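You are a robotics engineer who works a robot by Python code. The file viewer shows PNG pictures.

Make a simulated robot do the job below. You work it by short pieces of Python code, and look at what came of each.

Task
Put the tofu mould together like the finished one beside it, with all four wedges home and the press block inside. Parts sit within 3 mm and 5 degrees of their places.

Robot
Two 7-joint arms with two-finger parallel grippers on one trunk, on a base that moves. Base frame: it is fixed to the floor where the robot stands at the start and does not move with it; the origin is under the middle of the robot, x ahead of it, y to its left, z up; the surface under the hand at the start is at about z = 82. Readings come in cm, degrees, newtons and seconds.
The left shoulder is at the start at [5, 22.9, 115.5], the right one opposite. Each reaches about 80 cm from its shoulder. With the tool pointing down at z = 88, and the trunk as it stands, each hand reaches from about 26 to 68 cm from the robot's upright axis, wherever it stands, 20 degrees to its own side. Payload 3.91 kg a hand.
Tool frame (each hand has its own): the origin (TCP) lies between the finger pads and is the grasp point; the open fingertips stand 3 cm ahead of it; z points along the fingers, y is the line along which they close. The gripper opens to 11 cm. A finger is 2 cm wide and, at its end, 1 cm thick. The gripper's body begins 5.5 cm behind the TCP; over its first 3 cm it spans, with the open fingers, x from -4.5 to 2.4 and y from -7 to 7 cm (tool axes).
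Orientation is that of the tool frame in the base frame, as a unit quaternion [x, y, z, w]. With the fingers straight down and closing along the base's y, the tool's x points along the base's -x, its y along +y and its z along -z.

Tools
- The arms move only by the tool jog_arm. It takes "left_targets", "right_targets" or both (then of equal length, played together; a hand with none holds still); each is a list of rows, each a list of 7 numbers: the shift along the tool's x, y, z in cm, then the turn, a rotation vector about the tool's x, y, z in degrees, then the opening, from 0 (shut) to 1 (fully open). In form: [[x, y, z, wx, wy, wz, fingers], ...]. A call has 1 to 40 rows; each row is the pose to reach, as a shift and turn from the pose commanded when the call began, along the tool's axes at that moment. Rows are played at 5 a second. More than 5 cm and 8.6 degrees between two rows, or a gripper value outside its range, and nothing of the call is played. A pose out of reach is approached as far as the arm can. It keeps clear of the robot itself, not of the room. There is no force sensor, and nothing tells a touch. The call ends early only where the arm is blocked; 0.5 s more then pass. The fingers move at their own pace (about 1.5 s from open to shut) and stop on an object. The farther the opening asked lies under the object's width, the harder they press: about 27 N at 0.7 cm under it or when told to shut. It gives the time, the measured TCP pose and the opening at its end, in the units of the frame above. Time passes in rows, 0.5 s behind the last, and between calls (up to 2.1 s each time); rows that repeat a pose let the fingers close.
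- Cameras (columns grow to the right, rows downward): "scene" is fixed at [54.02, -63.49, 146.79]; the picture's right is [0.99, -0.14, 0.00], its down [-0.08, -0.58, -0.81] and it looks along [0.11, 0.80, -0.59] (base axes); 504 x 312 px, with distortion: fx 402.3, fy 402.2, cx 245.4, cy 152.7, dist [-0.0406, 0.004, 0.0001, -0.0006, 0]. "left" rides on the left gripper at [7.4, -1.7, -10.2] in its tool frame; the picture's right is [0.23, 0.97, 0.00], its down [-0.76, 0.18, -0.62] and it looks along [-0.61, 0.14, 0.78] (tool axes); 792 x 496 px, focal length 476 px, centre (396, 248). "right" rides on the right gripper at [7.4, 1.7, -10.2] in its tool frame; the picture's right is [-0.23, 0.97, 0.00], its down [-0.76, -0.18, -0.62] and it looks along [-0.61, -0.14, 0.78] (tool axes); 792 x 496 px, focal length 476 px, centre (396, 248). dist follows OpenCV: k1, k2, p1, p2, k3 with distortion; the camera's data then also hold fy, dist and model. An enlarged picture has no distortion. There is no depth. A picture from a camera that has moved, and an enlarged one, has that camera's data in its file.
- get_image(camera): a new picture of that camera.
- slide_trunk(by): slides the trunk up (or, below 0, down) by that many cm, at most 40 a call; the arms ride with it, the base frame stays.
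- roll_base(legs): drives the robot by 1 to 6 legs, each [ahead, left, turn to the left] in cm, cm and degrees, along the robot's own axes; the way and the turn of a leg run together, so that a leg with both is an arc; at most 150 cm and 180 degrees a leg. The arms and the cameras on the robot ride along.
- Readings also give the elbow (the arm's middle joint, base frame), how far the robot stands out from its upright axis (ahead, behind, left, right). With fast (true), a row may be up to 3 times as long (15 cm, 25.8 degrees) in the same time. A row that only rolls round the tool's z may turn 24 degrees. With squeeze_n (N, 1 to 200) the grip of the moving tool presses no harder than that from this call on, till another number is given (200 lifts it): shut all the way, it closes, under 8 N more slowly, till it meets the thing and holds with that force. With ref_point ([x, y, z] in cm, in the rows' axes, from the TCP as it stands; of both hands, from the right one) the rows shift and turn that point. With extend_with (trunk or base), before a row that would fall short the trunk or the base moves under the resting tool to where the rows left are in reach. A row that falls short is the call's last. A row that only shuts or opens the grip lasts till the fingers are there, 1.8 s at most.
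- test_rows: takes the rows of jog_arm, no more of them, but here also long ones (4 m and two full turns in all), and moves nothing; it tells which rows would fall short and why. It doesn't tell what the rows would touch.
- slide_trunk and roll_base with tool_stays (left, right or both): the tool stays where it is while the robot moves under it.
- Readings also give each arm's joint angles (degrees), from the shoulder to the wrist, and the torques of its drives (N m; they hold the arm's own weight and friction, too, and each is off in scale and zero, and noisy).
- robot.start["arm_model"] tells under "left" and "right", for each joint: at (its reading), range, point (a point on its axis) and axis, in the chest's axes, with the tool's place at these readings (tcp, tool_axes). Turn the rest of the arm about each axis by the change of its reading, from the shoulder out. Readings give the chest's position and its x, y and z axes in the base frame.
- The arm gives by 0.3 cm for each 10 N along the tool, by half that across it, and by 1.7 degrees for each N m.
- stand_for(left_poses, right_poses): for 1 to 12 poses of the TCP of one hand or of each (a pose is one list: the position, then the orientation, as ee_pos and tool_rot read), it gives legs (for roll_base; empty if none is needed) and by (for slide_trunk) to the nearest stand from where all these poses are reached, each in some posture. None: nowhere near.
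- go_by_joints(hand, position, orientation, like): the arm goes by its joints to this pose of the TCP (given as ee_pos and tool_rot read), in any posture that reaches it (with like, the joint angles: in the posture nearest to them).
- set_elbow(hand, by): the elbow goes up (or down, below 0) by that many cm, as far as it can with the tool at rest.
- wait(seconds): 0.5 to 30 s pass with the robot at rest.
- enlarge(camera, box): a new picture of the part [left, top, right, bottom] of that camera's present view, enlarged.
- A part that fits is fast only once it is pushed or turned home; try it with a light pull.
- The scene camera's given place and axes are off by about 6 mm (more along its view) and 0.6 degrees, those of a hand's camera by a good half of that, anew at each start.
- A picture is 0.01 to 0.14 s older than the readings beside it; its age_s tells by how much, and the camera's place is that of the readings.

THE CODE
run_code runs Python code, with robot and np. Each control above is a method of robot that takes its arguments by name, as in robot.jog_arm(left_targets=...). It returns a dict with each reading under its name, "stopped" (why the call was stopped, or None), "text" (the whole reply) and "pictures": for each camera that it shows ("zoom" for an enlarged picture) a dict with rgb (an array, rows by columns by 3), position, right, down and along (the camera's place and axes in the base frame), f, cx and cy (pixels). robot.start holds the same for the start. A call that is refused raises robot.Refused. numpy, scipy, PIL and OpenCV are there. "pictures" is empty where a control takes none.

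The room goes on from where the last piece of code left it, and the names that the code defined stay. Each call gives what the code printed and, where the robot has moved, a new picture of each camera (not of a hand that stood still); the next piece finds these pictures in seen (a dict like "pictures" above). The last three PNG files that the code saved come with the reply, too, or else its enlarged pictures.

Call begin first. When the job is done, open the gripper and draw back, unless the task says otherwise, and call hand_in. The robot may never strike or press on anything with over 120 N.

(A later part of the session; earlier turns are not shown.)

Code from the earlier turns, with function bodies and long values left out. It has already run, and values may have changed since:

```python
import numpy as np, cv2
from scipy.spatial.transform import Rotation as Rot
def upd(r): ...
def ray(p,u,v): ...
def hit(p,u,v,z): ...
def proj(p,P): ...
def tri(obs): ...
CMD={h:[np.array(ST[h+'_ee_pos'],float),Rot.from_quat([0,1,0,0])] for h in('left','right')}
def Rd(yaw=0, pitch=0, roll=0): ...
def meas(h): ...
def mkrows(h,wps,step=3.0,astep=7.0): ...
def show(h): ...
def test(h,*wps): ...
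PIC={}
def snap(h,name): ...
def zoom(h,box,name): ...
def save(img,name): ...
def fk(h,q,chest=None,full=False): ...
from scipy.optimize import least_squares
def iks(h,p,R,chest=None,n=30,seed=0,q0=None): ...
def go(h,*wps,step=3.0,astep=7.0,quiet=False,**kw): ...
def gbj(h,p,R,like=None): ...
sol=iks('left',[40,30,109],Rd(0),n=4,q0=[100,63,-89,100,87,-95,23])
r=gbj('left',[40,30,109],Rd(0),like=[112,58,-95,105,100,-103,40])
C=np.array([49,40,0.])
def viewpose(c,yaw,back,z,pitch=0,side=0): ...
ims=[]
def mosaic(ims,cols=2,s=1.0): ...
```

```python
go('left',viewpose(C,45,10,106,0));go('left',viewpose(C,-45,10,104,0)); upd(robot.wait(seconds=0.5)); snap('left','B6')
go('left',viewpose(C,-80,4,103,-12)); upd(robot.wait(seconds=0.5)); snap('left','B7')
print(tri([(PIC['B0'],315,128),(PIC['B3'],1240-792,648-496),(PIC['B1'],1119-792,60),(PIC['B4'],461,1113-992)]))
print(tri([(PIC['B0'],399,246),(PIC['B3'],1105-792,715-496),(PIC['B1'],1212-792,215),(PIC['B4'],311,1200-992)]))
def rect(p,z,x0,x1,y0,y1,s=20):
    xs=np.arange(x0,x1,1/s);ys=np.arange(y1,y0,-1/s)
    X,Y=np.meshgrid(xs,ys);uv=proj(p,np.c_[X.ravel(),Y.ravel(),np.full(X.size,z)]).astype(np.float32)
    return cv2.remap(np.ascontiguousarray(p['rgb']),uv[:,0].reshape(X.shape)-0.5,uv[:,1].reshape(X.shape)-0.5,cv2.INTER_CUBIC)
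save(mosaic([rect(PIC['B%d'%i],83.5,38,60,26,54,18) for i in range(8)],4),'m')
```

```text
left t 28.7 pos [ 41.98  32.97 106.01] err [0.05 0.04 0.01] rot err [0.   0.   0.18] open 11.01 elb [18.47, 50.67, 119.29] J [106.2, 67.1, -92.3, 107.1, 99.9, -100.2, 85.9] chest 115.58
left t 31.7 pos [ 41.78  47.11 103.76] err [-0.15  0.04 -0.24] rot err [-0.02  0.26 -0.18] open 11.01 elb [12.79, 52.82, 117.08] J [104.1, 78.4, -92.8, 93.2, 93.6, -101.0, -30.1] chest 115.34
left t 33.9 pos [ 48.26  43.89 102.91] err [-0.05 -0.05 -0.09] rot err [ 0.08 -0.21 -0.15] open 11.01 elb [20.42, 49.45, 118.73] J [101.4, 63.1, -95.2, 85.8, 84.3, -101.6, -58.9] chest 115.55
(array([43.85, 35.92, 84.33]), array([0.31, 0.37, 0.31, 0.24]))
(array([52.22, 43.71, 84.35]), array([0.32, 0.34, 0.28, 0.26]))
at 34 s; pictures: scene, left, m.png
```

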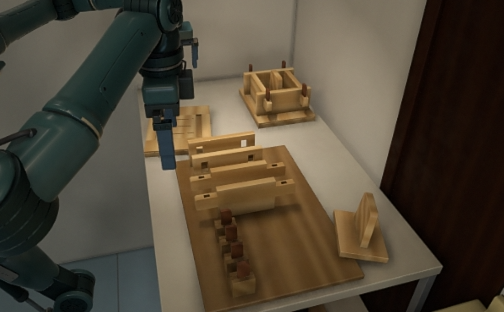

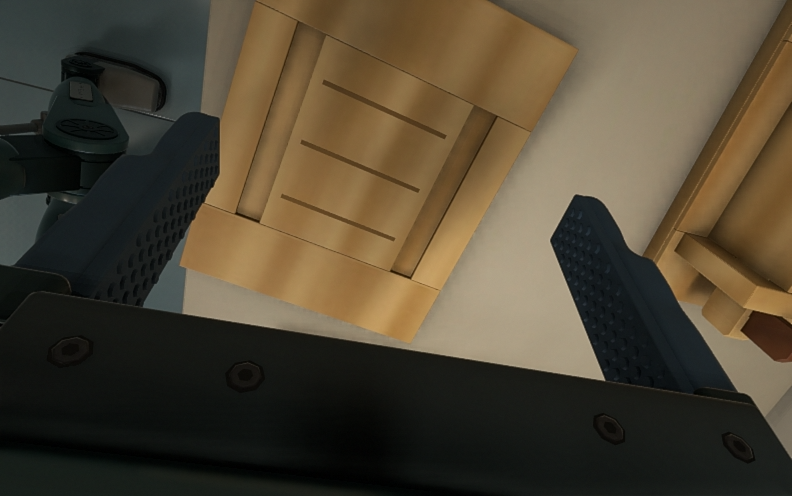

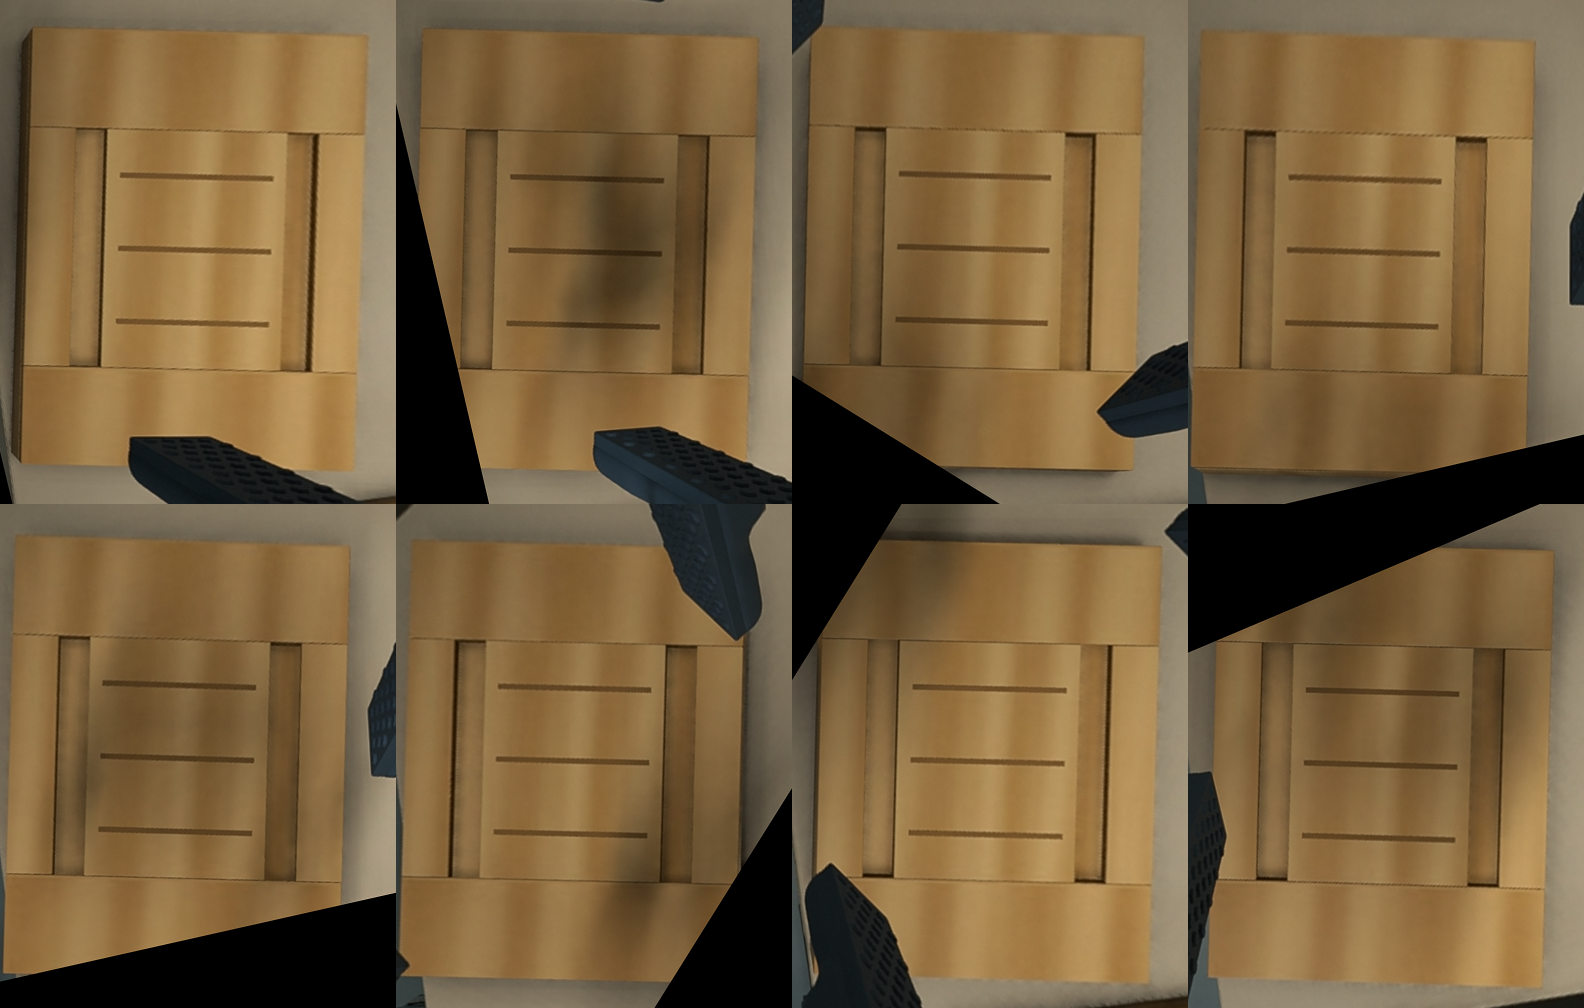

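```python
from scipy.ndimage import map_coordinates, gaussian_filter, gaussian_filter1d
def camR(p): return Rot.from_matrix(np.array([p['right'],p['down'],p['along']]).T)
def nominal(h):
    ps=[p for p in PIC.values() if p.get('hand')==h]
    Rs=Rot.concatenate([p['tcp'][1].inv()*camR(p) for p in ps]).mean()
    ts=np.array([(camR(p)*Rs.inv()).inv().apply(p['position']-p['tcp'][0]) for p in ps])
    return Rs,ts
Rn,ts=nominal('left'); print(Rn.as_matrix().T.round(4).tolist(),ts.mean(0).round(3).tolist(),ts.std(0))
NOM={'left':(Rn,ts.mean(0))}
Mr=Rn.as_matrix(); F=np.diag([1,-1,1]); NOM['right']=(Rot.from_matrix(F@Mr@np.diag([-1,1,1])),F@ts.mean(0))
print(NOM['right'][0].as_matrix().T.round(4).tolist(), nominal('right')[0].as_matrix().T.round(4).tolist())
HE={'left':np.zeros(6),'right':np.zeros(6)}
def toolpose(p,w=0.5):
    Rn,tn=NOM[p['hand']]; Rm=camR(p)*Rn.inv(); pm=p['position']-Rm.apply(tn)
    pc,Rc=p['cmd']
    return pm+(pc-pm)*w, Rot.from_rotvec((Rc*Rm.inv()).as_rotvec()*w)*Rm
def cam(p,he=None,d=None,w=0.5):
    q={k:p[k] for k in('f','cx','cy','fy','dist','rgb') if k in p}
    if 'hand' not in p:
        R=camR(p);P=np.array(p['position'])
        if he is None: he=HE.get('scene',np.zeros(6))
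        P=P+he[:3];R=Rot.from_rotvec(np.radians(he[3:]))*R
    else:
        if he is None: he=HE[p['hand']]
        key='tp%g'%w
        if key not in p: p[key]=toolpose(p,w)
        P,R=p[key]
        if d is None: d=p.get('d')
        if d is not None: P=P+d[:3];R=Rot.from_rotvec(np.radians(d[3:]))*R
        q['P']=P;q['R']=R
        Rn,tn=NOM[p['hand']]
        P=P+R.apply(tn+he[:3]);R=R*Rot.from_rotvec(np.radians(he[3:]))*Rn
    M=R.as_matrix();q.update(position=P,right=M[:,0],down=M[:,1],along=M[:,2]);return q
def gray(p):
    if 'g' not in p: p['g']=np.log(gaussian_filter(p['rgb'].astype(float),(0.6,0.6,0))+12)
    return p['g']
def find(p,c,A,B,kind,n,rng,t0=.1,t1=.9,thr=0.012):
    ts=np.linspace(t0,t1,n);Pts=A+(B-A)*ts[:,None];uv=proj(c,Pts)
    if np.any((Pts-c['position'])@c['along']<1): return []
    d=proj(c,B)[0]-proj(c,A)[0]
    if np.linalg.norm(d)<1: return []
    d/=np.linalg.norm(d);nn=np.array([-d[1],d[0]]);g=gray(p);H,W=g.shape[:2];out=[]
    ss=np.arange(-rng-3,rng+3.01,.25)
    L=min(2.0,np.linalg.norm(proj(c,B)[0]-proj(c,A)[0])*0.2)
    for t,q in zip(ts,uv):
        if not(rng+4<q[0]<W-rng-4 and rng+4<q[1]<H-rng-4): continue
        xy=q[None,None]+ss[:,None,None]*nn+np.linspace(-L,L,5)[None,:,None]*d-0.5
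        pr=np.stack([map_coordinates(g[...,k],[xy[...,1],xy[...,0]],order=1).mean(1) for k in range(3)],1)
        if (pr[:,0]-pr[:,2]).min()<-0.03 and kind!='any': continue  # blue finger / dark body
        if kind in('step','any'): s=np.linalg.norm(gaussian_filter1d(pr,3,axis=0,order=1),axis=1)*4/1.73
        else: s=gaussian_filter1d(pr.mean(1),kind*4,order=2)*16*kind
        s=s[12:-12];i=np.argmax(s*(1-0.3*(ss[12:-12]/rng)**2))
        while 0<i<len(s)-1 and (s[i+1]>s[i] or s[i-1]>s[i]): i+=1 if s[i+1]>s[i] else -1
        if i in(0,len(s)-1) or s[i]<thr: continue
        o=ss[12+i]+.25*0.5*(s[i-1]-s[i+1])/(s[i-1]-2*s[i]+s[i+1]-1e-12)
        out.append((t,q+o*nn,nn))
    return out
def T(pose,P): return Rot.from_euler('z',pose[3],degrees=True).apply(P)+np.array(pose[:3])
def basemodel(m):
    dl,ds,sy=m; segs=[]
    for y in(-ds,0,ds):
        segs.append(([-dl,y,0],[dl,y,0],2.0,12))
        for s in(-1,1): segs.append(([s*dl,y-.15,0],[s*dl,y+.15,0],'step',1))
    for s in(-1,1):
        segs.append(([-4.5,s*sy,0],[4.5,s*sy,0],0.8,10));segs.append(([-8.8,s*sy,0],[-6.9,s*sy,0],0.8,3));segs.append(([8.8,s*sy,0],[6.9,s*sy,0],0.8,3))
    return segs
# initial per-view pose from the rectified pictures (ends of the outer drain lines)
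ends={0:[(121,175),(273,179),(117,321),(269,325)],1:[(511,177),(663,180),(507,323),(659,327)],2:[(900,174),(1051,178),(896,320),(1047,324)],3:[(1289,177),(1441,182),(1285,323),(1438,327)],
4:[(103,683),(255,688),(99,829),(252,834)],5:[(499,686),(651,690),(494,832),(647,836)],6:[(913,687),(1066,690),(909,833),(1062,837)],7:[(1306,690),(1459,694),(1302,835),(1455,840)]}
mod=np.array([4.2,4.0,6.6]);OBS={}
for i in range(8):
    p=PIC['B%d'%i];e=np.array(ends[i],float)-[396*(i%4),504*(i//4)]
    uv=proj(p,np.c_[38+e[:,0]/18,54-e[:,1]/18,np.full(4,83.5)])
    X=np.array([[-4.2,4,0],[4.2,4,0],[-4.2,-4,0],[4.2,-4,0]])
    bp=[48.5,40,83.7,-1.6]
    d=least_squares(lambda d:np.r_[(proj(cam(p,d=d),T(bp,X))-uv).ravel(),d*[.5,.5,.5,2,2,2]],np.zeros(6)).x
    c=cam(p,d=d);ob=[]
    for k,(A,B,kind,n) in enumerate(basemodel(mod)):
        for t,q,nn in find(p,c,T(bp,A),T(bp,B),kind,n,3,*( (.5,.5) if n==1 else (.1,.9))): ob.append((k,t,q,nn))
    OBS[i]=ob
print([len(o) for o in OBS.values()])
def calib(w,sp=0.07,sr=0.12):
    for i in range(8): cam(PIC['B%d'%i],w=w)
    def res(x,split=False):
        he=x[:6];bp=x[6:10];m=x[10:13];r=[];segs=basemodel(m)
        A=np.array([s[0] for s in segs]);B=np.array([s[1] for s in segs])
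        for i in range(8):
            d=x[13+6*i:19+6*i];c=cam(PIC['B%d'%i],he,d,w);ob=OBS[i]
            k=np.array([o[0] for o in ob]);t=np.array([o[1] for o in ob])[:,None]
            r.append(((proj(c,T(bp,A[k]*(1-t)+B[k]*t))-np.array([o[2] for o in ob]))*np.array([o[3] for o in ob])).sum(1)/0.3)
        pri=np.r_[(x[13:].reshape(-1,6)/([sp]*3+[sr]*3)).ravel(),he/[.3,.3,.3,.35,.35,.35]]
        if split: return np.concatenate(r),pri
        r=np.concatenate(r); r=np.sign(r)*np.sqrt(2*(np.sqrt(1+r*r)-1))
        return np.r_[r,pri]
    s=least_squares(res,np.r_[np.zeros(6),48.5,40,83.7,-1.6,mod,np.zeros(48)])
    r,pri=res(s.x,True);cov=np.linalg.inv(s.jac.T@s.jac)
    print('w',w,'he',s.x[:6],'sd',np.sqrt(np.diag(cov))[:10],'base',s.x[6:10],'mod',s.x[10:13],'pix',np.median(abs(r))*.3,'dev',s.x[13:].reshape(-1,6).std(0).round(3).tolist())
    return s.x
XS={w:calib(w) for w in(0,0.5,1)}
```

```text
[[0.2283, 0.9736, -0.0005], [-0.7613, 0.1782, -0.6235], [-0.6069, 0.1427, 0.7818]] [7.537, -1.714, -10.108] [0.11 0.12 0.1 ]
[[-0.2283, 0.9736, 0.0005], [-0.7613, -0.1782, -0.6235], [-0.6069, -0.1427, 0.7818]] [[-0.2283, 0.9736, -0.0008], [-0.7603, -0.1788, -0.6244], [-0.6081, -0.142, 0.7811]]
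[74, 71, 74, 74, 74, 73, 72, 73]
w 0 he [ 0.1  -0.1   0.2   0.38 -0.25  0.2 ] sd [0.13 0.08 0.27 0.08 0.08 0.29 0.03 0.03 0.2  0.29] base [48.24 39.72 84.09 -1.57] mod [4.15 3.96 6.48] pix 0.09194035692669394 dev [0.053, 0.052, 0.041, 0.04, 0.073, 0.044]
w 0.5 he [ 0.12 -0.14  0.11  0.42 -0.24  0.06] sd [0.13 0.08 0.27 0.08 0.08 0.29 0.03 0.03 0.2  0.29] base [48.28 39.76 84.05 -1.41] mod [4.17 3.98 6.51] pix 0.09101321049605864 dev [0.048, 0.048, 0.029, 0.043, 0.076, 0.043]
w 1 he [ 0.15 -0.18  0.01  0.45 -0.23 -0.07] sd [0.13 0.08 0.27 0.08 0.08 0.29 0.03 0.03 0.2  0.29] base [48.31 39.79 84.01 -1.25] mod [4.19 4.   6.54] pix 0.09494495325842069 dev [0.061, 0.064, 0.058, 0.079, 0.095, 0.085]
at 34 s; pictures: none, as the robot has not moved
```

```python
x=XS[0]
for i in range(8):
    p=PIC['B%d'%i];c=cam(p,x[:6],x[13+6*i:19+6*i],0)
    pm,Rm=toolpose(p,0)
    f=lambda P,R: np.r_[P-c['P'],np.degrees((R*c['R'].inv()).as_rotvec())]
    print(i,'cam',f(pm,Rm),'ee',f(*p['tcp']),'cmd',f(*p['cmd']))
for k in range(3):
    r=robot.get_image(camera='left');p=r['pictures']['left'];print(p['position'],p['along'].round(4).tolist(),r.get('left_ee_pos'),r.get('time_s'))
    r=robot.wait(seconds=0.5);print(r['left_ee_pos'],r['left_tool_rot'])
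print(r['text'])
```

```text
0 cam [ 0.08  0.01 -0.04 -0.03 -0.13  0.02] ee [-0.14 -0.01 -0.06 -0.11 -0.03  0.12] cmd [-0.08  0.01 -0.07 -0.11 -0.14 -0.11]
1 cam [ 0.04 -0.04  0.06 -0.13 -0.09  0.02] ee [ 0.13 -0.08  0.04 -0.12 -0.06 -0.09] cmd [ 0.    0.19 -0.07 -0.12 -0.12 -0.09]
2 cam [-0.09 -0.   -0.06 -0.12  0.08  0.09] ee [-0.01 -0.23  0.09 -0.13  0.06  0.12] cmd [-0.07  0.04  0.08  0.14  0.3   0.09]
3 cam [-0.06 -0.07  0.01 -0.11  0.07  0.03] ee [ 0.06 -0.03  0.22 -0.09  0.06 -0.06] cmd [ 0.1  -0.11  0.04 -0.33  0.14  0.19]
4 cam [-0.01 -0.02  0.06 -0.13  0.04 -0.06] ee [ 0.27 -0.05  0.   -0.   -0.05  0.1 ] cmd [ 0.2   0.   -0.04 -0.06  0.21  0.23]
5 cam [ 0.04  0.12 -0.02 -0.06 -0.02 -0.  ] ee [ 0.2   0.04  0.14 -0.2   0.02  0.09] cmd [0.15 0.05 0.09 0.02 0.15 0.06]
6 cam [-0.01  0.01  0.02 -0.03 -0.09 -0.01] ee [-0.08  0.06 -0.13 -0.11 -0.23  0.05] cmd [ 0.07  0.05  0.09 -0.   -0.27  0.08]
7 cam [ 0.01 -0.01 -0.03 -0.09 -0.05 -0.05] ee [ 0.07  0.1  -0.06 -0.05 -0.21 -0.02] cmd [ 0.1   0.19  0.02 -0.15  0.18 -0.01]
[ 45.57  48.62 114.4 ] [0.2188, -0.399, -0.8905] None None
[48.28, 43.84, 102.92] [0.639, 0.762, 0.07, -0.078]
[ 45.57  48.62 114.39] [0.2189, -0.399, -0.8905] None None
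[48.28, 43.85, 102.92] [0.638, 0.763, 0.069, -0.079]
[ 45.56  48.62 114.39] [0.219, -0.399, -0.8904] None None
[48.28, 43.85, 102.92] [0.638, 0.763, 0.069, -0.079]
time_s: 35.9
left_ee_pos: [48.28, 43.85, 102.92]
left_tool_rot: [0.638, 0.763, 0.069, -0.079]
left_opening: 11.01
left_joint angles: [101.4, 63.1, -95.1, 85.8, 84.3, -101.6, -58.7]
left_joint torques: [13.68, -1.81, 6.44, -0.3, -0.17, -0.09, -0.01]
left_elbow: [20.42, 49.45, 118.73]
right_ee_pos: [49.31, -8.22, 112.66]
right_tool_rot: [0.0, 1.0, 0.0, 0.0]
right_opening: 10.99
right_joint angles: [97.4, 19.9, -70.8, 79.8, -86.7, 112.5, -118.3]
right_joint torques: [14.01, 0.33, 5.93, 0.73, 0.0, 0.05, 0.06]
right_elbow: [34.29, -31.84, 120.05]
trunk travel left (down, up): [-37.5, 12.8]
robot x, y, heading: [-0.28, -0.07, -0.1]
stands out: [55.5, 29.5, 55.6, 38.7]
chest position: [-0.02, -0.02, 115.55]
chest axes: [[1.0, 0.0, 0.0], [0.0, 1.0, 0.0], [0.0, 0.0, 1.0]]
at 36 s; pictures: scene
```

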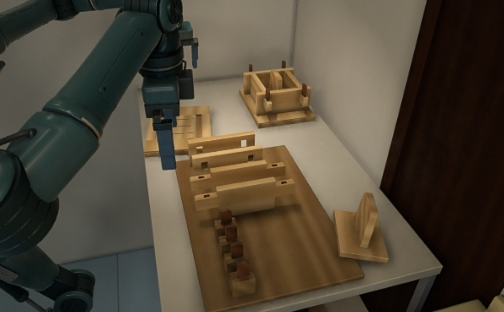

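```python
W0=0.25
x=calib(W0,0.05,0.06); HE['left']=x[:6].copy(); BP=x[6:10].copy(); BM=x[10:13].copy()
cam.__defaults__=(None,None,W0)
def rest(): return upd(robot.wait(seconds=0.5))
go('right',([36,-30,110],Rd(0)))
ims=[]
go('left',([58,30,104],Rd(-83,0))); rest(); ims.append(snap('left','P0')['rgb'])
go('left',([58,16,104],Rd(-83,-10))); rest(); ims.append(snap('left','P1')['rgb'])
go('left',([50,14,104],Rd(0,0))); rest(); ims.append(snap('left','P2')['rgb'])
go('left',([48,4,104],Rd(40,0))); rest(); ims.append(snap('left','P3')['rgb'])
save(mosaic(ims),'m')
```

```text
w 0.25 he [ 0.08 -0.1   0.24  0.39 -0.23  0.25] sd [0.12 0.08 0.26 0.07 0.07 0.27 0.02 0.02 0.16 0.27] base [48.26 39.72 84.04 -1.62] mod [4.15 3.96 6.49] pix 0.09920601137059382 dev [0.053, 0.049, 0.029, 0.021, 0.035, 0.022]
right t 38.2 pos [ 35.87 -30.13 109.98] err [-0.13 -0.13 -0.02] rot err [ 0.11 -0.11  0.11] open 10.99 elb [16.8, -51.21, 120.07] J [111.0, 70.0, -86.4, 118.5, -72.0, 106.6, -128.6] chest 115.15
left t 39.9 pos [ 57.92  29.94 103.87] err [-0.08 -0.06 -0.13] rot err [ 0.08  0.09 -0.19] open 11.01 elb [30.19, 40.5, 119.42] J [98.0, 38.6, -90.4, 63.4, 93.5, -97.1, -58.1] chest 115.6
left t 41.8 pos [ 57.97  16.07 103.98] err [-0.03  0.07 -0.02] rot err [-0.08 -0.12 -0.1 ] open 11.01 elb [34.57, 31.19, 120.55] J [99.4, 19.0, -94.1, 60.5, 91.5, -100.9, -42.4] chest 115.86
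left t 45.0 pos [ 50.07  13.91 103.96] err [ 0.07 -0.09 -0.04] rot err [-0.11 -0.11  0.11] open 11.01 elb [31.66, 37.85, 120.16] J [101.2, 32.1, -91.8, 88.2, 99.3, -94.2, 56.4] chest 115.17
left t 47.2 pos [ 48.02   3.89 104.18] err [ 0.02 -0.11  0.18] rot err [0.32 0.12 0.35] open 11.01 elb [34.44, 30.78, 121.56] J [102.4, 18.0, -93.1, 84.8, 101.8, -92.2, 106.9] chest 115.24
at 48 s; pictures: scene, right, left, m.png
```

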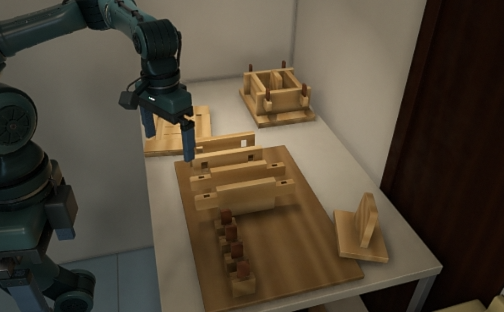

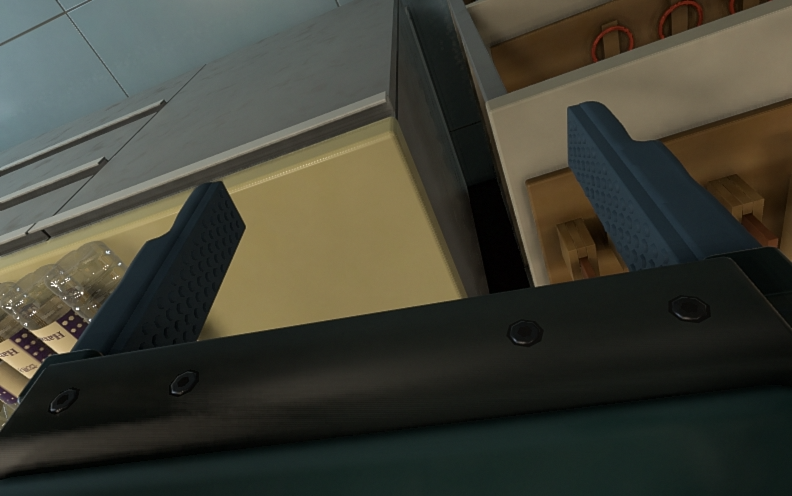

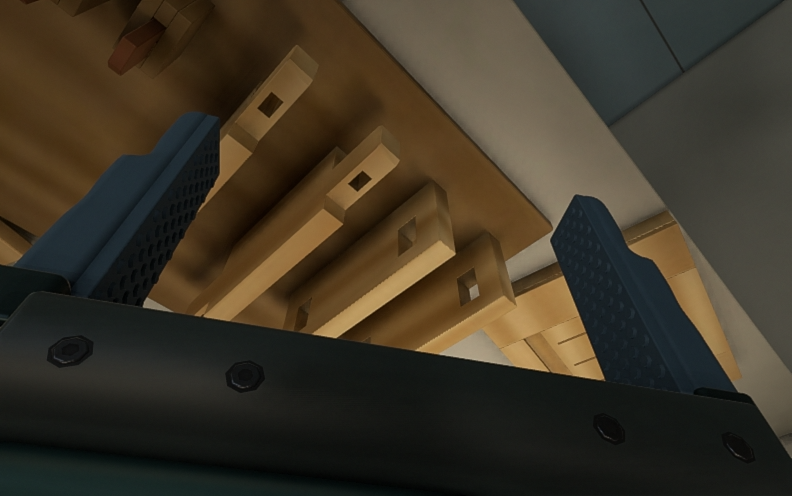

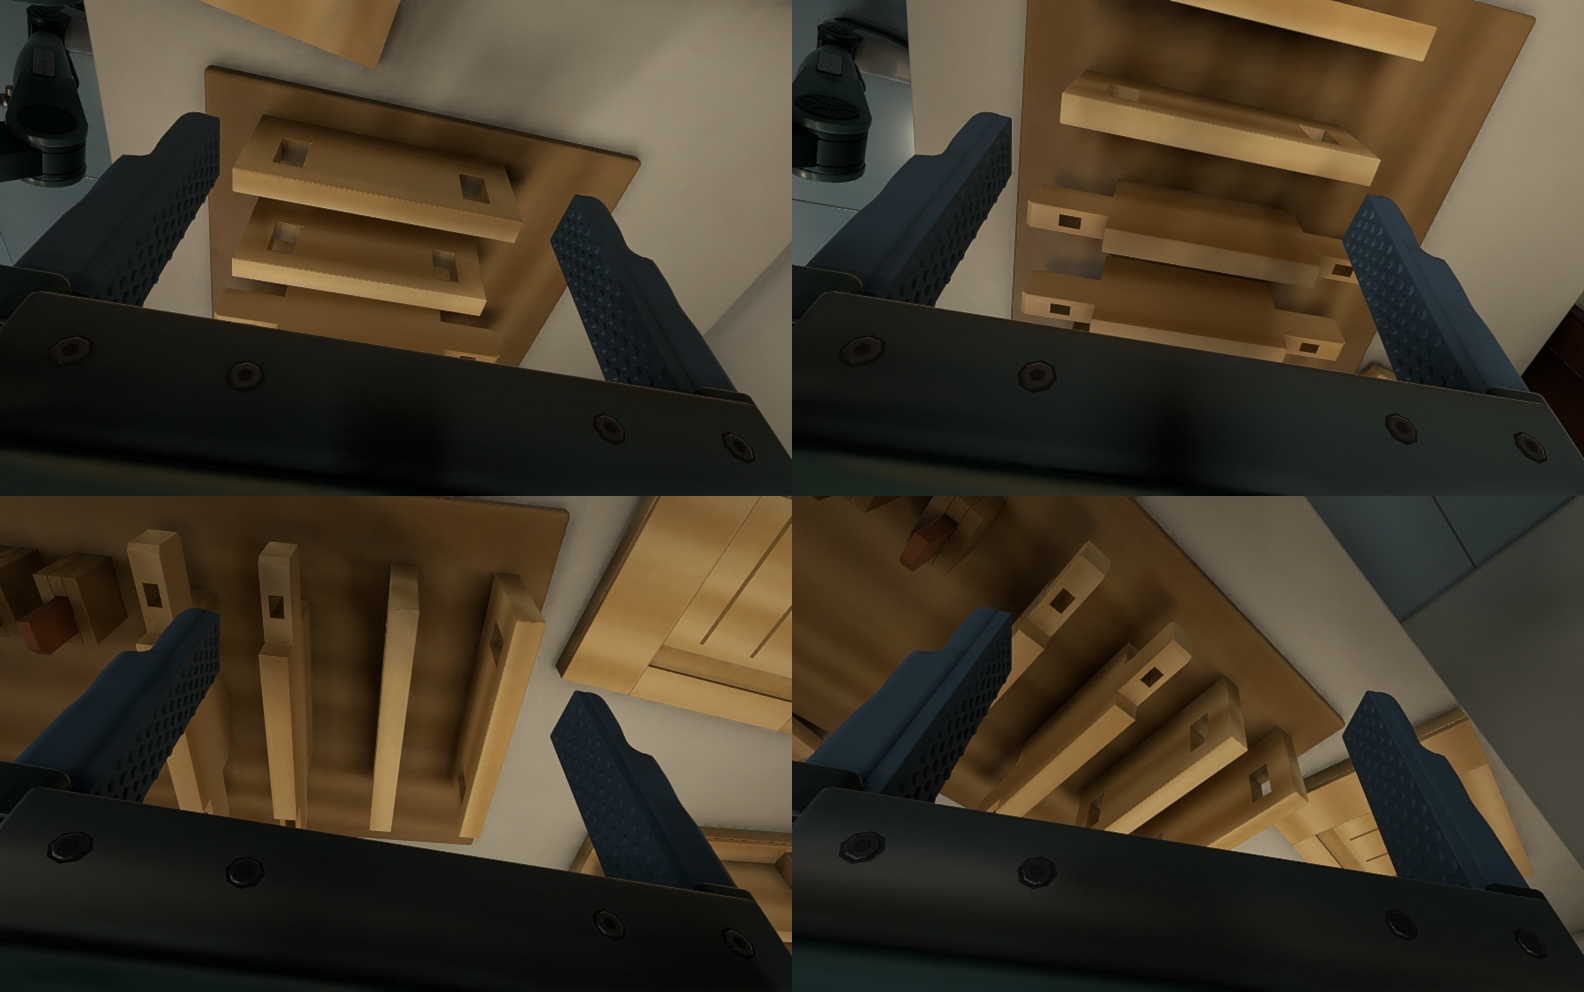

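```python
def TT(*obs): 
    X,e=tri([(cam(PIC[n]),u,v) for n,u,v in obs]); return np.r_[X,e.max()]
print('E1 top near +y',TT(('P0',233,168),('P2',545,127),('P3',516,302)))
print('E1 top near -y',TT(('P0',233,190),('P2',517,124)))
print('E1 top far +y',TT(('P0',522,220),('P2',480,342),('P1',645,28)))
print('E1 top far -y',TT(('P0',515,242),('P2',461,340),('P1',631,61)))
print('E1 bot near +y',TT(('P0',263,115),('P2',516,79)))
print('E2 top near +y',TT(('P0',233,258),('P1',270,93),('P2',419,114)))
print('E2 top near -y',TT(('P0',232,275),('P1',268,123),('P2',390,113)))
print('E2 top far +y',TT(('P0',487,300),('P1',588,159),('P2',391,335)))
print('E2 top far -y',TT(('P0',480,316),('P1',578,185),('P2',371,334)))
print('T1 top near +y',TT(('P1',313,229),('P2',288,161),('P3',344,223)))
print('T1 top near -y',TT(('P1',310,251),('P2',259,159),('P3',323,209)))
print('T1 top far +y',TT(('P1',527,268),('P2',296,324)))
print('T1 bot near +y',TT(('P1',326,178),('P2',307,105)))
print('T1 hole near',TT(('P1',278,221),('P2',276,111),('P3',359,181)))
print('T2 hole near',TT(('P1',268,309),('P2',153,100),('P3',270,105)))
print('T1 tip',TT(('P1',235,212),('P2',272,61)))
print('tray corner',TT(('P0',207,68),('P2',568,16),('P3',552,224)))
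def crop(name,box,s=4,grid=False):
    im=PIC[name]['rgb'] if isinstance(name,str) else name
    l,t,r,b=box; return cv2.resize(np.ascontiguousarray(im[t:b,l:r]),None,fx=s,fy=s,interpolation=cv2.INTER_CUBIC)
save(crop('P0',[210,100,540,340],4),'a');save(crop('P1',[220,160,600,370],4),'b')
zoom('scene',[180,125,300,215],'S1');
save(crop('S1',[0,0,504,312],2),'c')
```

```text
E1 top near +y [51.   21.76 90.3   0.23]
E1 top near -y [51.11 20.4  90.5   0.13]
E1 top far +y [67.74 24.09 90.52  0.23]
E1 top far -y [67.95 22.6  90.58  0.09]
E1 bot near +y [50.98 21.78 83.16  0.17]
E2 top near +y [51.75 15.24 90.52  0.1 ]
E2 top near -y [51.96 13.79 90.6   0.16]
E2 top far +y [68.58 17.49 90.58  0.11]
E2 top far -y [68.75 16.02 90.68  0.08]
T1 top near +y [55.75  8.88 91.07  0.11]
T1 top near -y [55.99  7.4  91.07  0.16]
T1 top far +y [68.07 10.64 91.51  0.03]
T1 bot near +y [55.66  8.92 83.5   0.13]
T1 hole near [53.77  7.86 89.57  0.19]
T2 hole near [54.58  1.48 89.61  0.17]
T1 tip [51.17  7.59 89.51  0.09]
tray corner [46.95 23.46 82.43  0.2 ]
at 48 s; pictures: a.png, b.png, c.png
```

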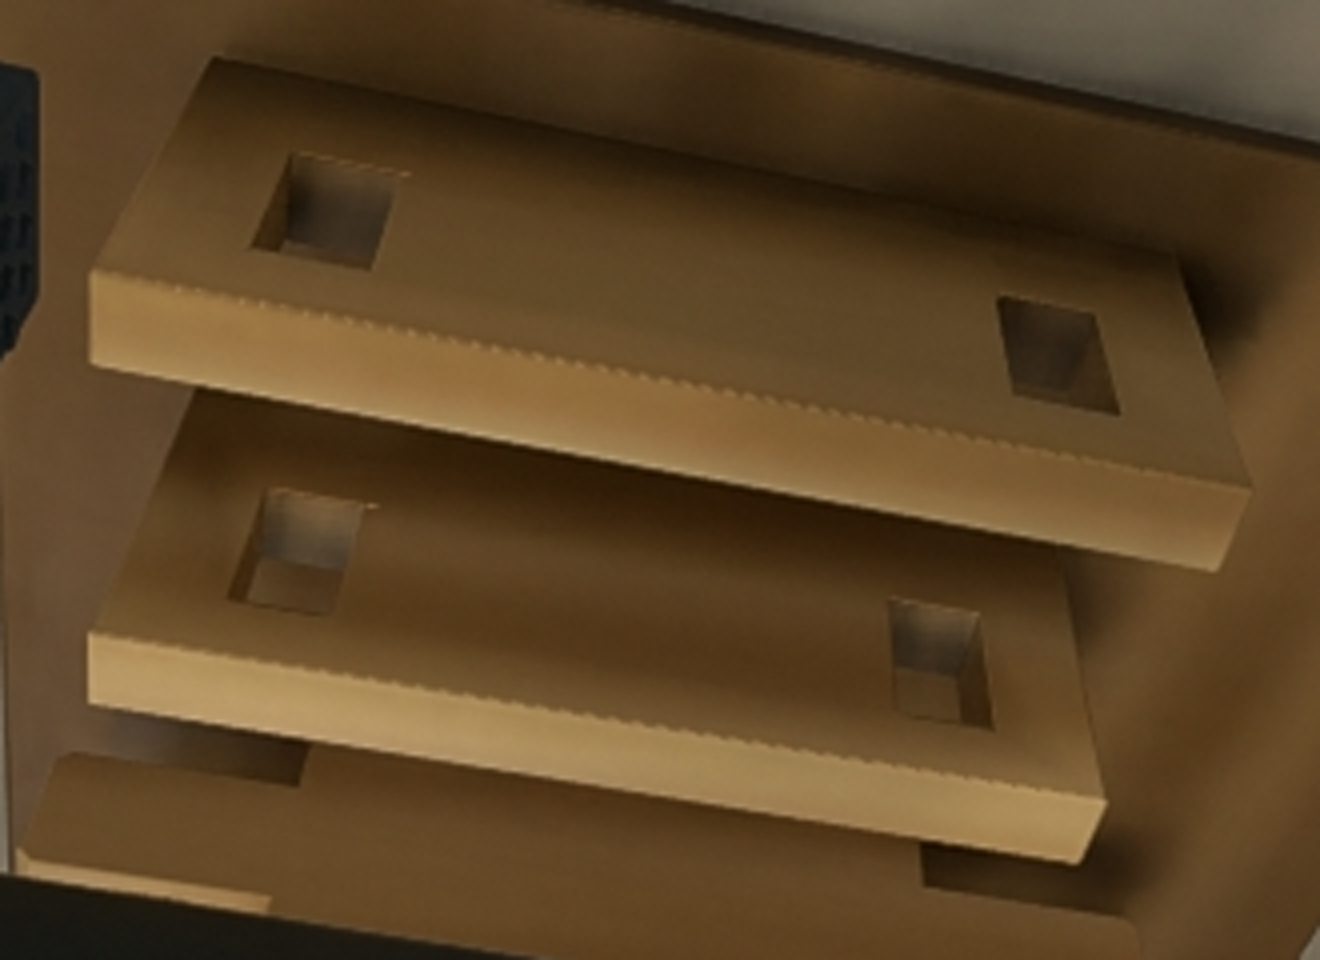

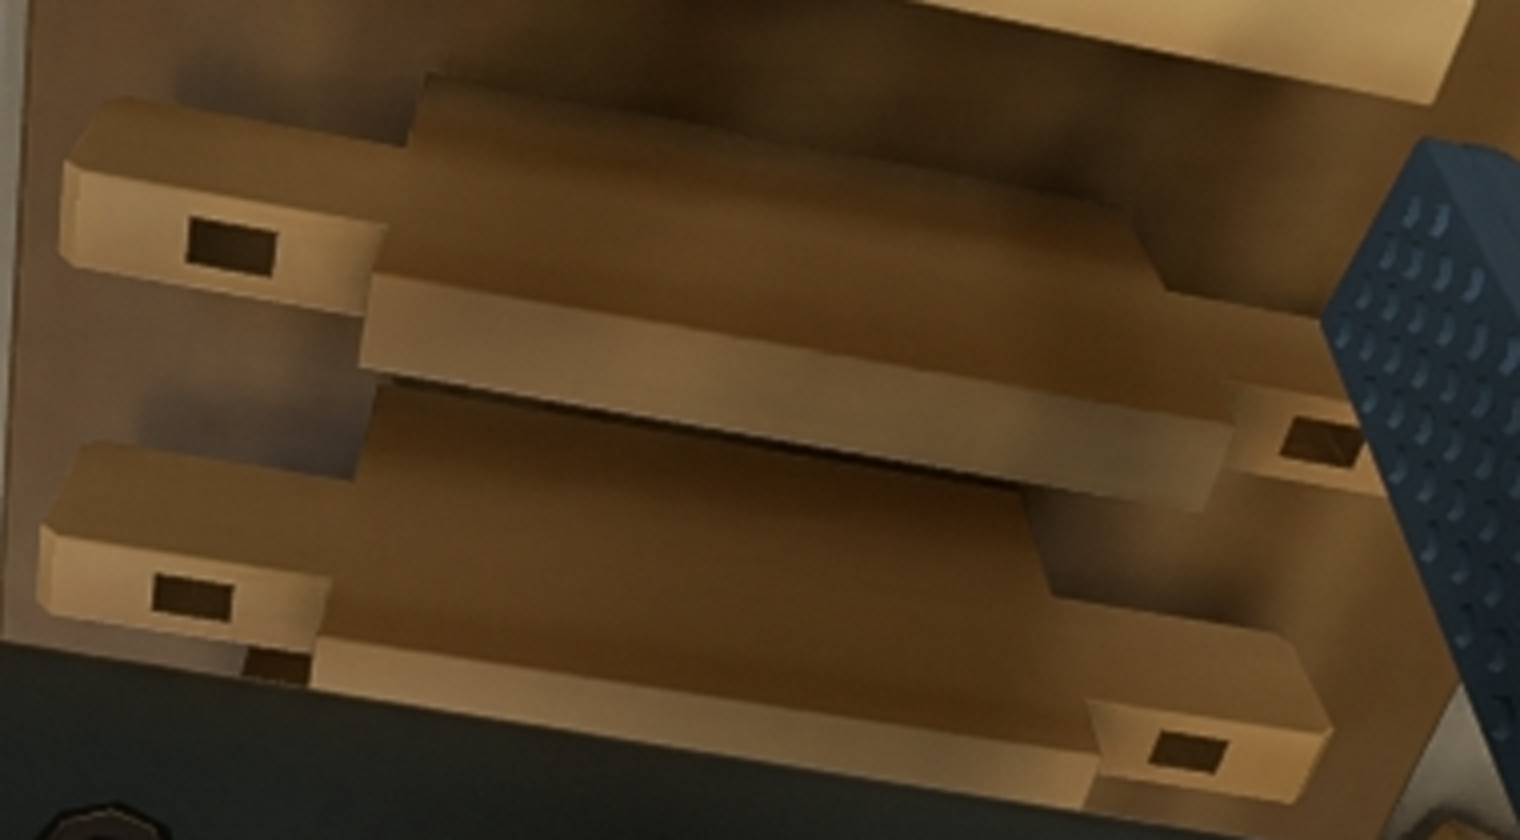

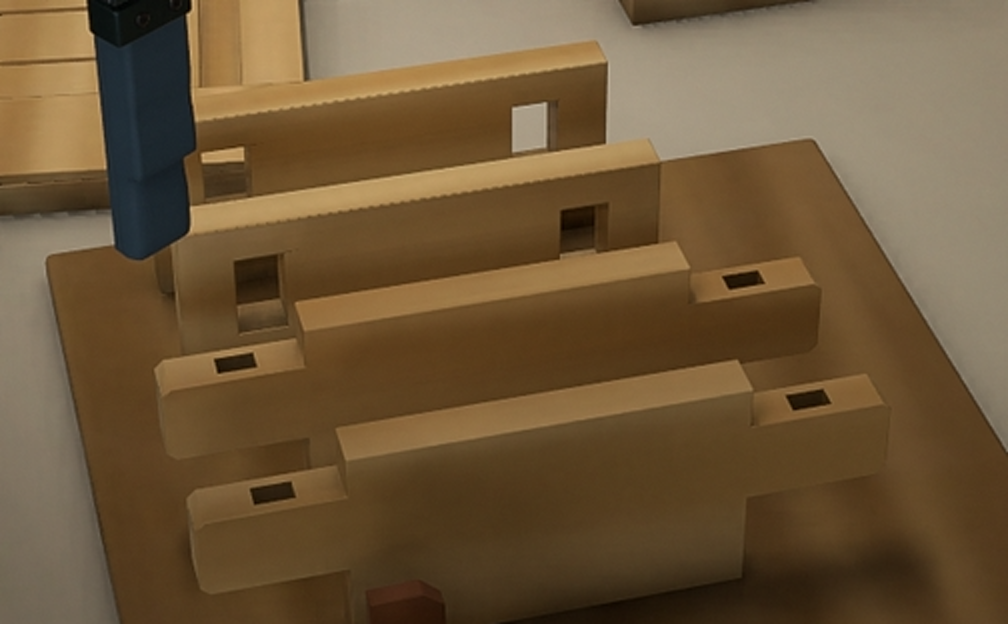

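```python
D=dict(Lb=6.3,t=0.75,Ht=8.1,z0=3.5,z1=6.5,Lt=11.2,h0=7.7,h1=9.0,hw=0.38,Le=8.5,te=0.75,He=7.5,mx=5.7,mw=0.85,m0=2.9,m1=6.1,
       bx=9.2,by=11.9,gx0=4.85,gx1=6.55,gy=BM[2],dl=BM[0],ds=BM[1],gd=0.5)
def boxsegs(x0,x1,y0,y1,z0,z1):
    s=[]
    for y in(y0,y1):
        for z in(z0,z1): s.append(([x0,y,z],[x1,y,z]))
    for x in(x0,x1):
        for z in(z0,z1): s.append(([x,y0,z],[x,y1,z]))
        for y in(y0,y1): s.append(([x,y,z0],[x,y,z1]))
    return s
def loop(*p): return [(p[i],p[(i+1)%len(p)]) for i in range(len(p))]
def mT(D):
    Lb,t,H,z0,z1,Lt,h0,h1,hw=[D[k] for k in 'Lb t Ht z0 z1 Lt h0 h1 hw'.split()];S=[]
    for y in(-t,t):
        S+=[([-Lb,y,0],[Lb,y,0]),([-Lb,y,H],[Lb,y,H])]
        for s in(-1,1):
            S+=[([s*Lb,y,0],[s*Lb,y,z0]),([s*Lb,y,z1],[s*Lb,y,H]),([s*Lb,y,z0],[s*(Lt-.3),y,z0]),([s*Lb,y,z1],[s*(Lt-.3),y,z1])]
    for s in(-1,1):
        S+=[([s*Lb,-t,z],[s*Lb,t,z]) for z in(0,H,z1)]
        S+=loop([s*h0,-hw,z1],[s*h1,-hw,z1],[s*h1,hw,z1],[s*h0,hw,z1])
    return [(a,b,'step') for a,b in S],[[-Lb,Lb,-t,t,0,H],[-Lt,Lt,-t,t,z0,z1]]
def mE(D):
    L,t,H,mx,mw,m0,m1=[D[k] for k in 'Le te He mx mw m0 m1'.split()]
    S=boxsegs(-L,L,-t,t,0,H)
    for y in(-t,t):
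        for s in(-1,1): S+=loop([s*mx-mw,y,m0],[s*mx+mw,y,m0],[s*mx+mw,y,m1],[s*mx-mw,y,m1])
    return [(a,b,'step') for a,b in S],[[-L,L,-t,t,0,H]]
def mB(D):
    dl,ds,gy,bx,by,g0,g1=[D[k] for k in 'dl ds gy bx by gx0 gx1'.split()];S=[]
    for y in(-ds,0,ds):
        S.append(([-dl,y,0],[dl,y,0],'drain'))
        for s in(-1,1): S.append(([s*dl,y-.15,0],[s*dl,y+.15,0],'step'))
    for s in(-1,1):
        S+=[([a,s*gy,0],[b,s*gy,0],'seam') for a,b in((-4.6,4.6),(-9,-6.8),(6.8,9))]
        S+=[([s*g,-gy,0],[s*g,gy,0],'groove') for g in(g0,g1)]
    S+=[(a,b,'rim') for a,b in loop([-bx,-by,0],[bx,-by,0],[bx,by,0],[-bx,by,0])]
    return S,[[-bx,bx,-by,by,-2,0]]
def P6(x,y,z,yaw): return (np.array([x,y,z],float),Rot.from_euler('z',yaw,degrees=True))
OBJ={'E1':[mE,P6(59.45,22.2,83.0,7.6)],'E2':[mE,P6(60.25,15.65,83.0,7.6)],'T1':[mT,P6(62.1,8.97,83.0,7.6)],'T2':[mT,P6(62.95,2.55,83.0,7.6)],'B':[mB,P6(*BP)]}
HELD={}
def opose(n,c=None,pose=None):
    pose=OBJ[n][1] if pose is None else pose
    return pose
def visible(o,Pts,names):
    vis=np.ones(len(Pts),bool)
    for n in names:
        f,(P,R)=OBJ[n];ol=R.inv().apply(o-P);d=R.inv().apply(Pts-P)-ol
        for b in f(D)[1]:
            lo=np.array(b[0::2])+.03;hi=np.array(b[1::2])-.03
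            with np.errstate(divide='ignore',invalid='ignore'):
                t1=(lo-ol)/d;t2=(hi-ol)/d
            tn=np.minimum(t1,t2).max(1);tf=np.maximum(t1,t2).min(1)
            vis&=~((tn<tf)&(tn<1)&(tf>0))
    return vis
def overlay(pn,names=None,s=2,box=None,pts=None):
    p=PIC[pn];c=cam(p);H,W=p['rgb'].shape[:2];box=box or [0,0,W,H]
    im=crop(pn,box,s).copy()
    for n in (names or OBJ):
        f,(P,R)=OBJ[n]
        for A,B,k in f(D)[0]:
            A=R.apply(A)+P;B=R.apply(B)+P;m=max(3,int(np.linalg.norm(proj(c,A)-proj(c,B))*s/6));m=min(m,400)
            Pts=A+(B-A)*np.linspace(0,1,m)[:,None];Pts=Pts[visible(c['position'],Pts,OBJ)&((Pts-c['position'])@c['along']>1)]
            if len(Pts):
                for q in (proj(c,Pts)-box[:2])*s-.5:
                    if abs(q).max()<1e4: cv2.circle(im,(int(q[0]*16),int(q[1]*16)),10,(0,255,255),-1,cv2.LINE_AA,4)
    if pts is not None:
        for q in (np.array(pts)-box[:2])*s-.5: cv2.circle(im,(int(q[0]*16),int(q[1]*16)),20,(255,0,0),-1,cv2.LINE_AA,4)
    return im
def collect(pn,names,rng,skip=()):
    p=PIC[pn];c=cam(p);ob=[]
    for n in names:
        f,(P,R)=OBJ[n];segs=f(D)[0]
        for k,(A,B,kind) in enumerate(segs):
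            if kind in skip: continue
            A=R.apply(A)+P;B=R.apply(B)+P;L=np.linalg.norm(B-A);m=int(np.clip(L/0.6,1,12)) if L<0.5 else int(np.clip(L/0.6,2,12))
            sc=c['f']/np.linalg.norm((A+B)/2-c['position'])
            kd={'drain':max(1,0.13*sc),'seam':0.8*max(1,c['f']/1000)}.get(kind,'any' if kind=='any' else 'step')
            if kind=='groove':  # only the edge whose wall is hidden from the camera
                xl=R.inv().apply(c['position']-P)[0];xe=segs[k][0][0];xc=np.sign(xe)*(D['gx0']+D['gx1'])/2
                if (xl-xe)*(xc-xe)>0: continue
            if kind=='rim':
                mid=(np.array(segs[k][0])+segs[k][1])/2;cl=R.inv().apply(c['position']-P)
                if (cl-mid)@mid>0: continue
            t0=0.5 if m==1 else (0.3 if m==2 else 0.6/(m+1)+.03)
            ts=np.linspace(t0,1-t0,m);v=visible(c['position'],A+(B-A)*ts[:,None],OBJ)
            if not v.any(): continue
            for t,q,nn in find(p,c,A,B,kd,m,rng,t0,1-t0,thr=0.012/max(1,c['f']/900)):
                if v[np.argmin(abs(ts-t))]: ob.append((n,k,t,q,nn))
    return ob
LASTOB={}
def fit(pns,free,dims=(),fixed=(),rngs=(5,3,2),dof=(0,1,2,5),sp=0.05,sr=0.06,devs=True,prior=(1,3),verbose=True,skip=(),sig=0.4):
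    # free: objects whose pose is fitted; fixed: objects that only help to place the cameras
    names=list(free)+list(fixed); dof=list(dof); tot={n:np.zeros(6) for n in free}
    for rng in rngs:
        obs={pn:collect(pn,names,rng,skip) for pn in pns};LASTOB.update(obs);G={}
        for pn in pns:
            for n in names:
                o=[a for a in obs[pn] if a[0]==n]
                if o: G[pn,n]=(np.array([a[1] for a in o]),np.array([a[2] for a in o])[:,None],np.array([a[3] for a in o]),np.array([a[4] for a in o]))
        nd=len(dims);nf=len(free)*len(dof);hp=[pn for pn in pns if 'hand' in PIC[pn] and devs]
        x0=np.r_[[D[k] for k in dims],np.zeros(nf),np.concatenate([PIC[pn].get('d',np.zeros(6)) for pn in hp]) if hp else []]
        def unpack(x):
            DD=dict(D);DD.update(zip(dims,x[:nd]));po={n:OBJ[n][1] for n in names};dl={}
            for i,n in enumerate(free):
                d=np.zeros(6);d[dof]=x[nd+i*len(dof):nd+(i+1)*len(dof)];dl[n]=d;P,R=po[n];c0=R.apply([0,0,4.0 if n!='B' else 0])
                dR=Rot.from_rotvec(np.radians(d[3:]));po[n]=(P+d[:3]+c0-dR.apply(c0),dR*R)
            return DD,po,{pn:x[nd+nf+6*i:nd+nf+6*i+6] for i,pn in enumerate(hp)},dl
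        def res(x,raw=False):
            DD,po,dv,dl=unpack(x);r=[];SG={}
            for n in names:
                s=OBJ[n][0](DD)[0];P,R=po[n];SG[n]=(R.apply(np.array([a[0] for a in s],float))+P,R.apply(np.array([a[1] for a in s],float))+P)
            for pn in pns:
                c=cam(PIC[pn],d=dv.get(pn))
                for n in names:
                    if (pn,n) in G:
                        k,t,q,nn=G[pn,n];A,B=SG[n];r.append(((proj(c,A[k]*(1-t)+B[k]*t)-q)*nn).sum(1)/(sig*max(1,c['f']/1000)))
            r=np.concatenate(r)
            if raw: return r
            r=np.sign(r)*np.sqrt(np.log1p(r*r/1.5)*1.5)*0.6
            return np.r_[r,(x[:nd]-x0[:nd])/0.5,np.concatenate([(dl[n]+tot[n])/np.repeat(prior,3) for n in free]) if free else [],np.concatenate([dv[pn]/np.repeat([sp,sr],3) for pn in hp]) if hp else []]
        s=least_squares(res,x0,max_nfev=25);DD,po,dv,dl=unpack(s.x);rr=res(s.x,True)
        D.update(DD)
        for n in free: OBJ[n][1]=po[n];tot[n]+=dl[n]
        for pn in hp: PIC[pn]['d']=dv[pn]
    if verbose:
        sd=np.sqrt(np.diag(np.linalg.inv(s.jac.T@s.jac)))
        print('n',len(rr),'med px',round(np.median(abs(rr))*sig,2),'inl',round(np.mean(abs(rr)<2),2),{k:round(float(D[k]),3) for k in dims})
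        for i,n in enumerate(free): print(' ',n,OBJ[n][1][0],OBJ[n][1][1].as_euler('xyz',degrees=True),'moved',tot[n],'sd',sd[nd+i*len(dof):nd+(i+1)*len(dof)])
        for pn in hp: print('  dev',pn,PIC[pn]['d'])
PN=['P0','P1','P2','P3']
save(mosaic([overlay(n,s=1.5,box=[100,20,620,360]) for n in PN]),'a')
fit(PN,['E1','E2','T1','T2'],dims='Lb t Ht z0 z1 h0 h1 hw Le te He mx mw m0 m1'.split(),rngs=(6,4,3,2))
save(mosaic([overlay(n,s=1.5,box=[100,20,620,360]) for n in PN]),'b')
fit(['B%d'%i for i in range(8)],['B'],dims='bx by gx0 gx1 gy dl ds'.split(),rngs=(4,2))
```

```text
n 1244 med px 0.2 inl 0.9 {'Lb': 6.454, 't': 0.793, 'Ht': 7.846, 'z0': 3.432, 'z1': 6.357, 'h0': 7.978, 'h1': 9.218, 'hw': 0.371, 'Le': 8.508, 'te': 0.798, 'He': 7.289, 'mx': 5.77, 'mw': 0.875, 'm0': 2.662, 'm1': 5.911}
  E1 [59.52 22.18 83.24] [0.   0.   7.42] moved [ 0.07 -0.02  0.24  0.    0.   -0.18] sd [0.03 0.03 0.06 0.06]
  E2 [60.36 15.56 83.25] [0.   0.   7.51] moved [ 0.11 -0.09  0.25  0.    0.   -0.09] sd [0.03 0.03 0.06 0.05]
  T1 [62.24  8.98 83.2 ] [0.   0.   7.39] moved [ 0.14  0.01  0.2   0.    0.   -0.21] sd [0.04 0.03 0.07 0.04]
  T2 [63.07  2.57 83.2 ] [0.   0.   7.37] moved [ 0.12  0.02  0.2   0.    0.   -0.23] sd [0.04 0.04 0.07 0.05]
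  dev P0 [ 0.14 -0.07  0.01 -0.02  0.02  0.06]
  dev P1 [ 0.08  0.02  0.04  0.   -0.03  0.03]
  dev P2 [-0.07 -0.02 -0.02 -0.08  0.03 -0.01]
  dev P3 [-0.15  0.07 -0.03  0.01  0.07  0.03]
n 1035 med px 0.11 inl 0.98 {'bx': 9.074, 'by': 11.845, 'gx0': 4.859, 'gx1': 6.616, 'gy': 6.485, 'dl': 4.154, 'ds': 3.962}
  B [48.26 39.71 84.04] [ 0.   0.  -1.6] moved [ 0.   -0.01  0.01  0.    0.    0.02] sd [0.02 0.02 0.05 0.03]
  dev B0 [-0.09  0.02  0.02 -0.01  0.02  0.02]
  dev B1 [-0.04  0.02 -0.02  0.03  0.03 -0.  ]
  dev B2 [ 0.13 -0.02  0.04  0.01 -0.07 -0.03]
  dev B3 [ 0.06  0.06  0.05  0.05 -0.04 -0.04]
  dev B4 [-0.01  0.03 -0.01  0.02 -0.    0.01]
  dev B5 [-0.04 -0.1  -0.01 -0.04  0.01  0.  ]
  dev B6 [-0.03 -0.   -0.06 -0.    0.04 -0.01]
  dev B7 [ 0.01 -0.01 -0.01 -0.01  0.01  0.03]
at 48 s; pictures: a.png, b.png
```

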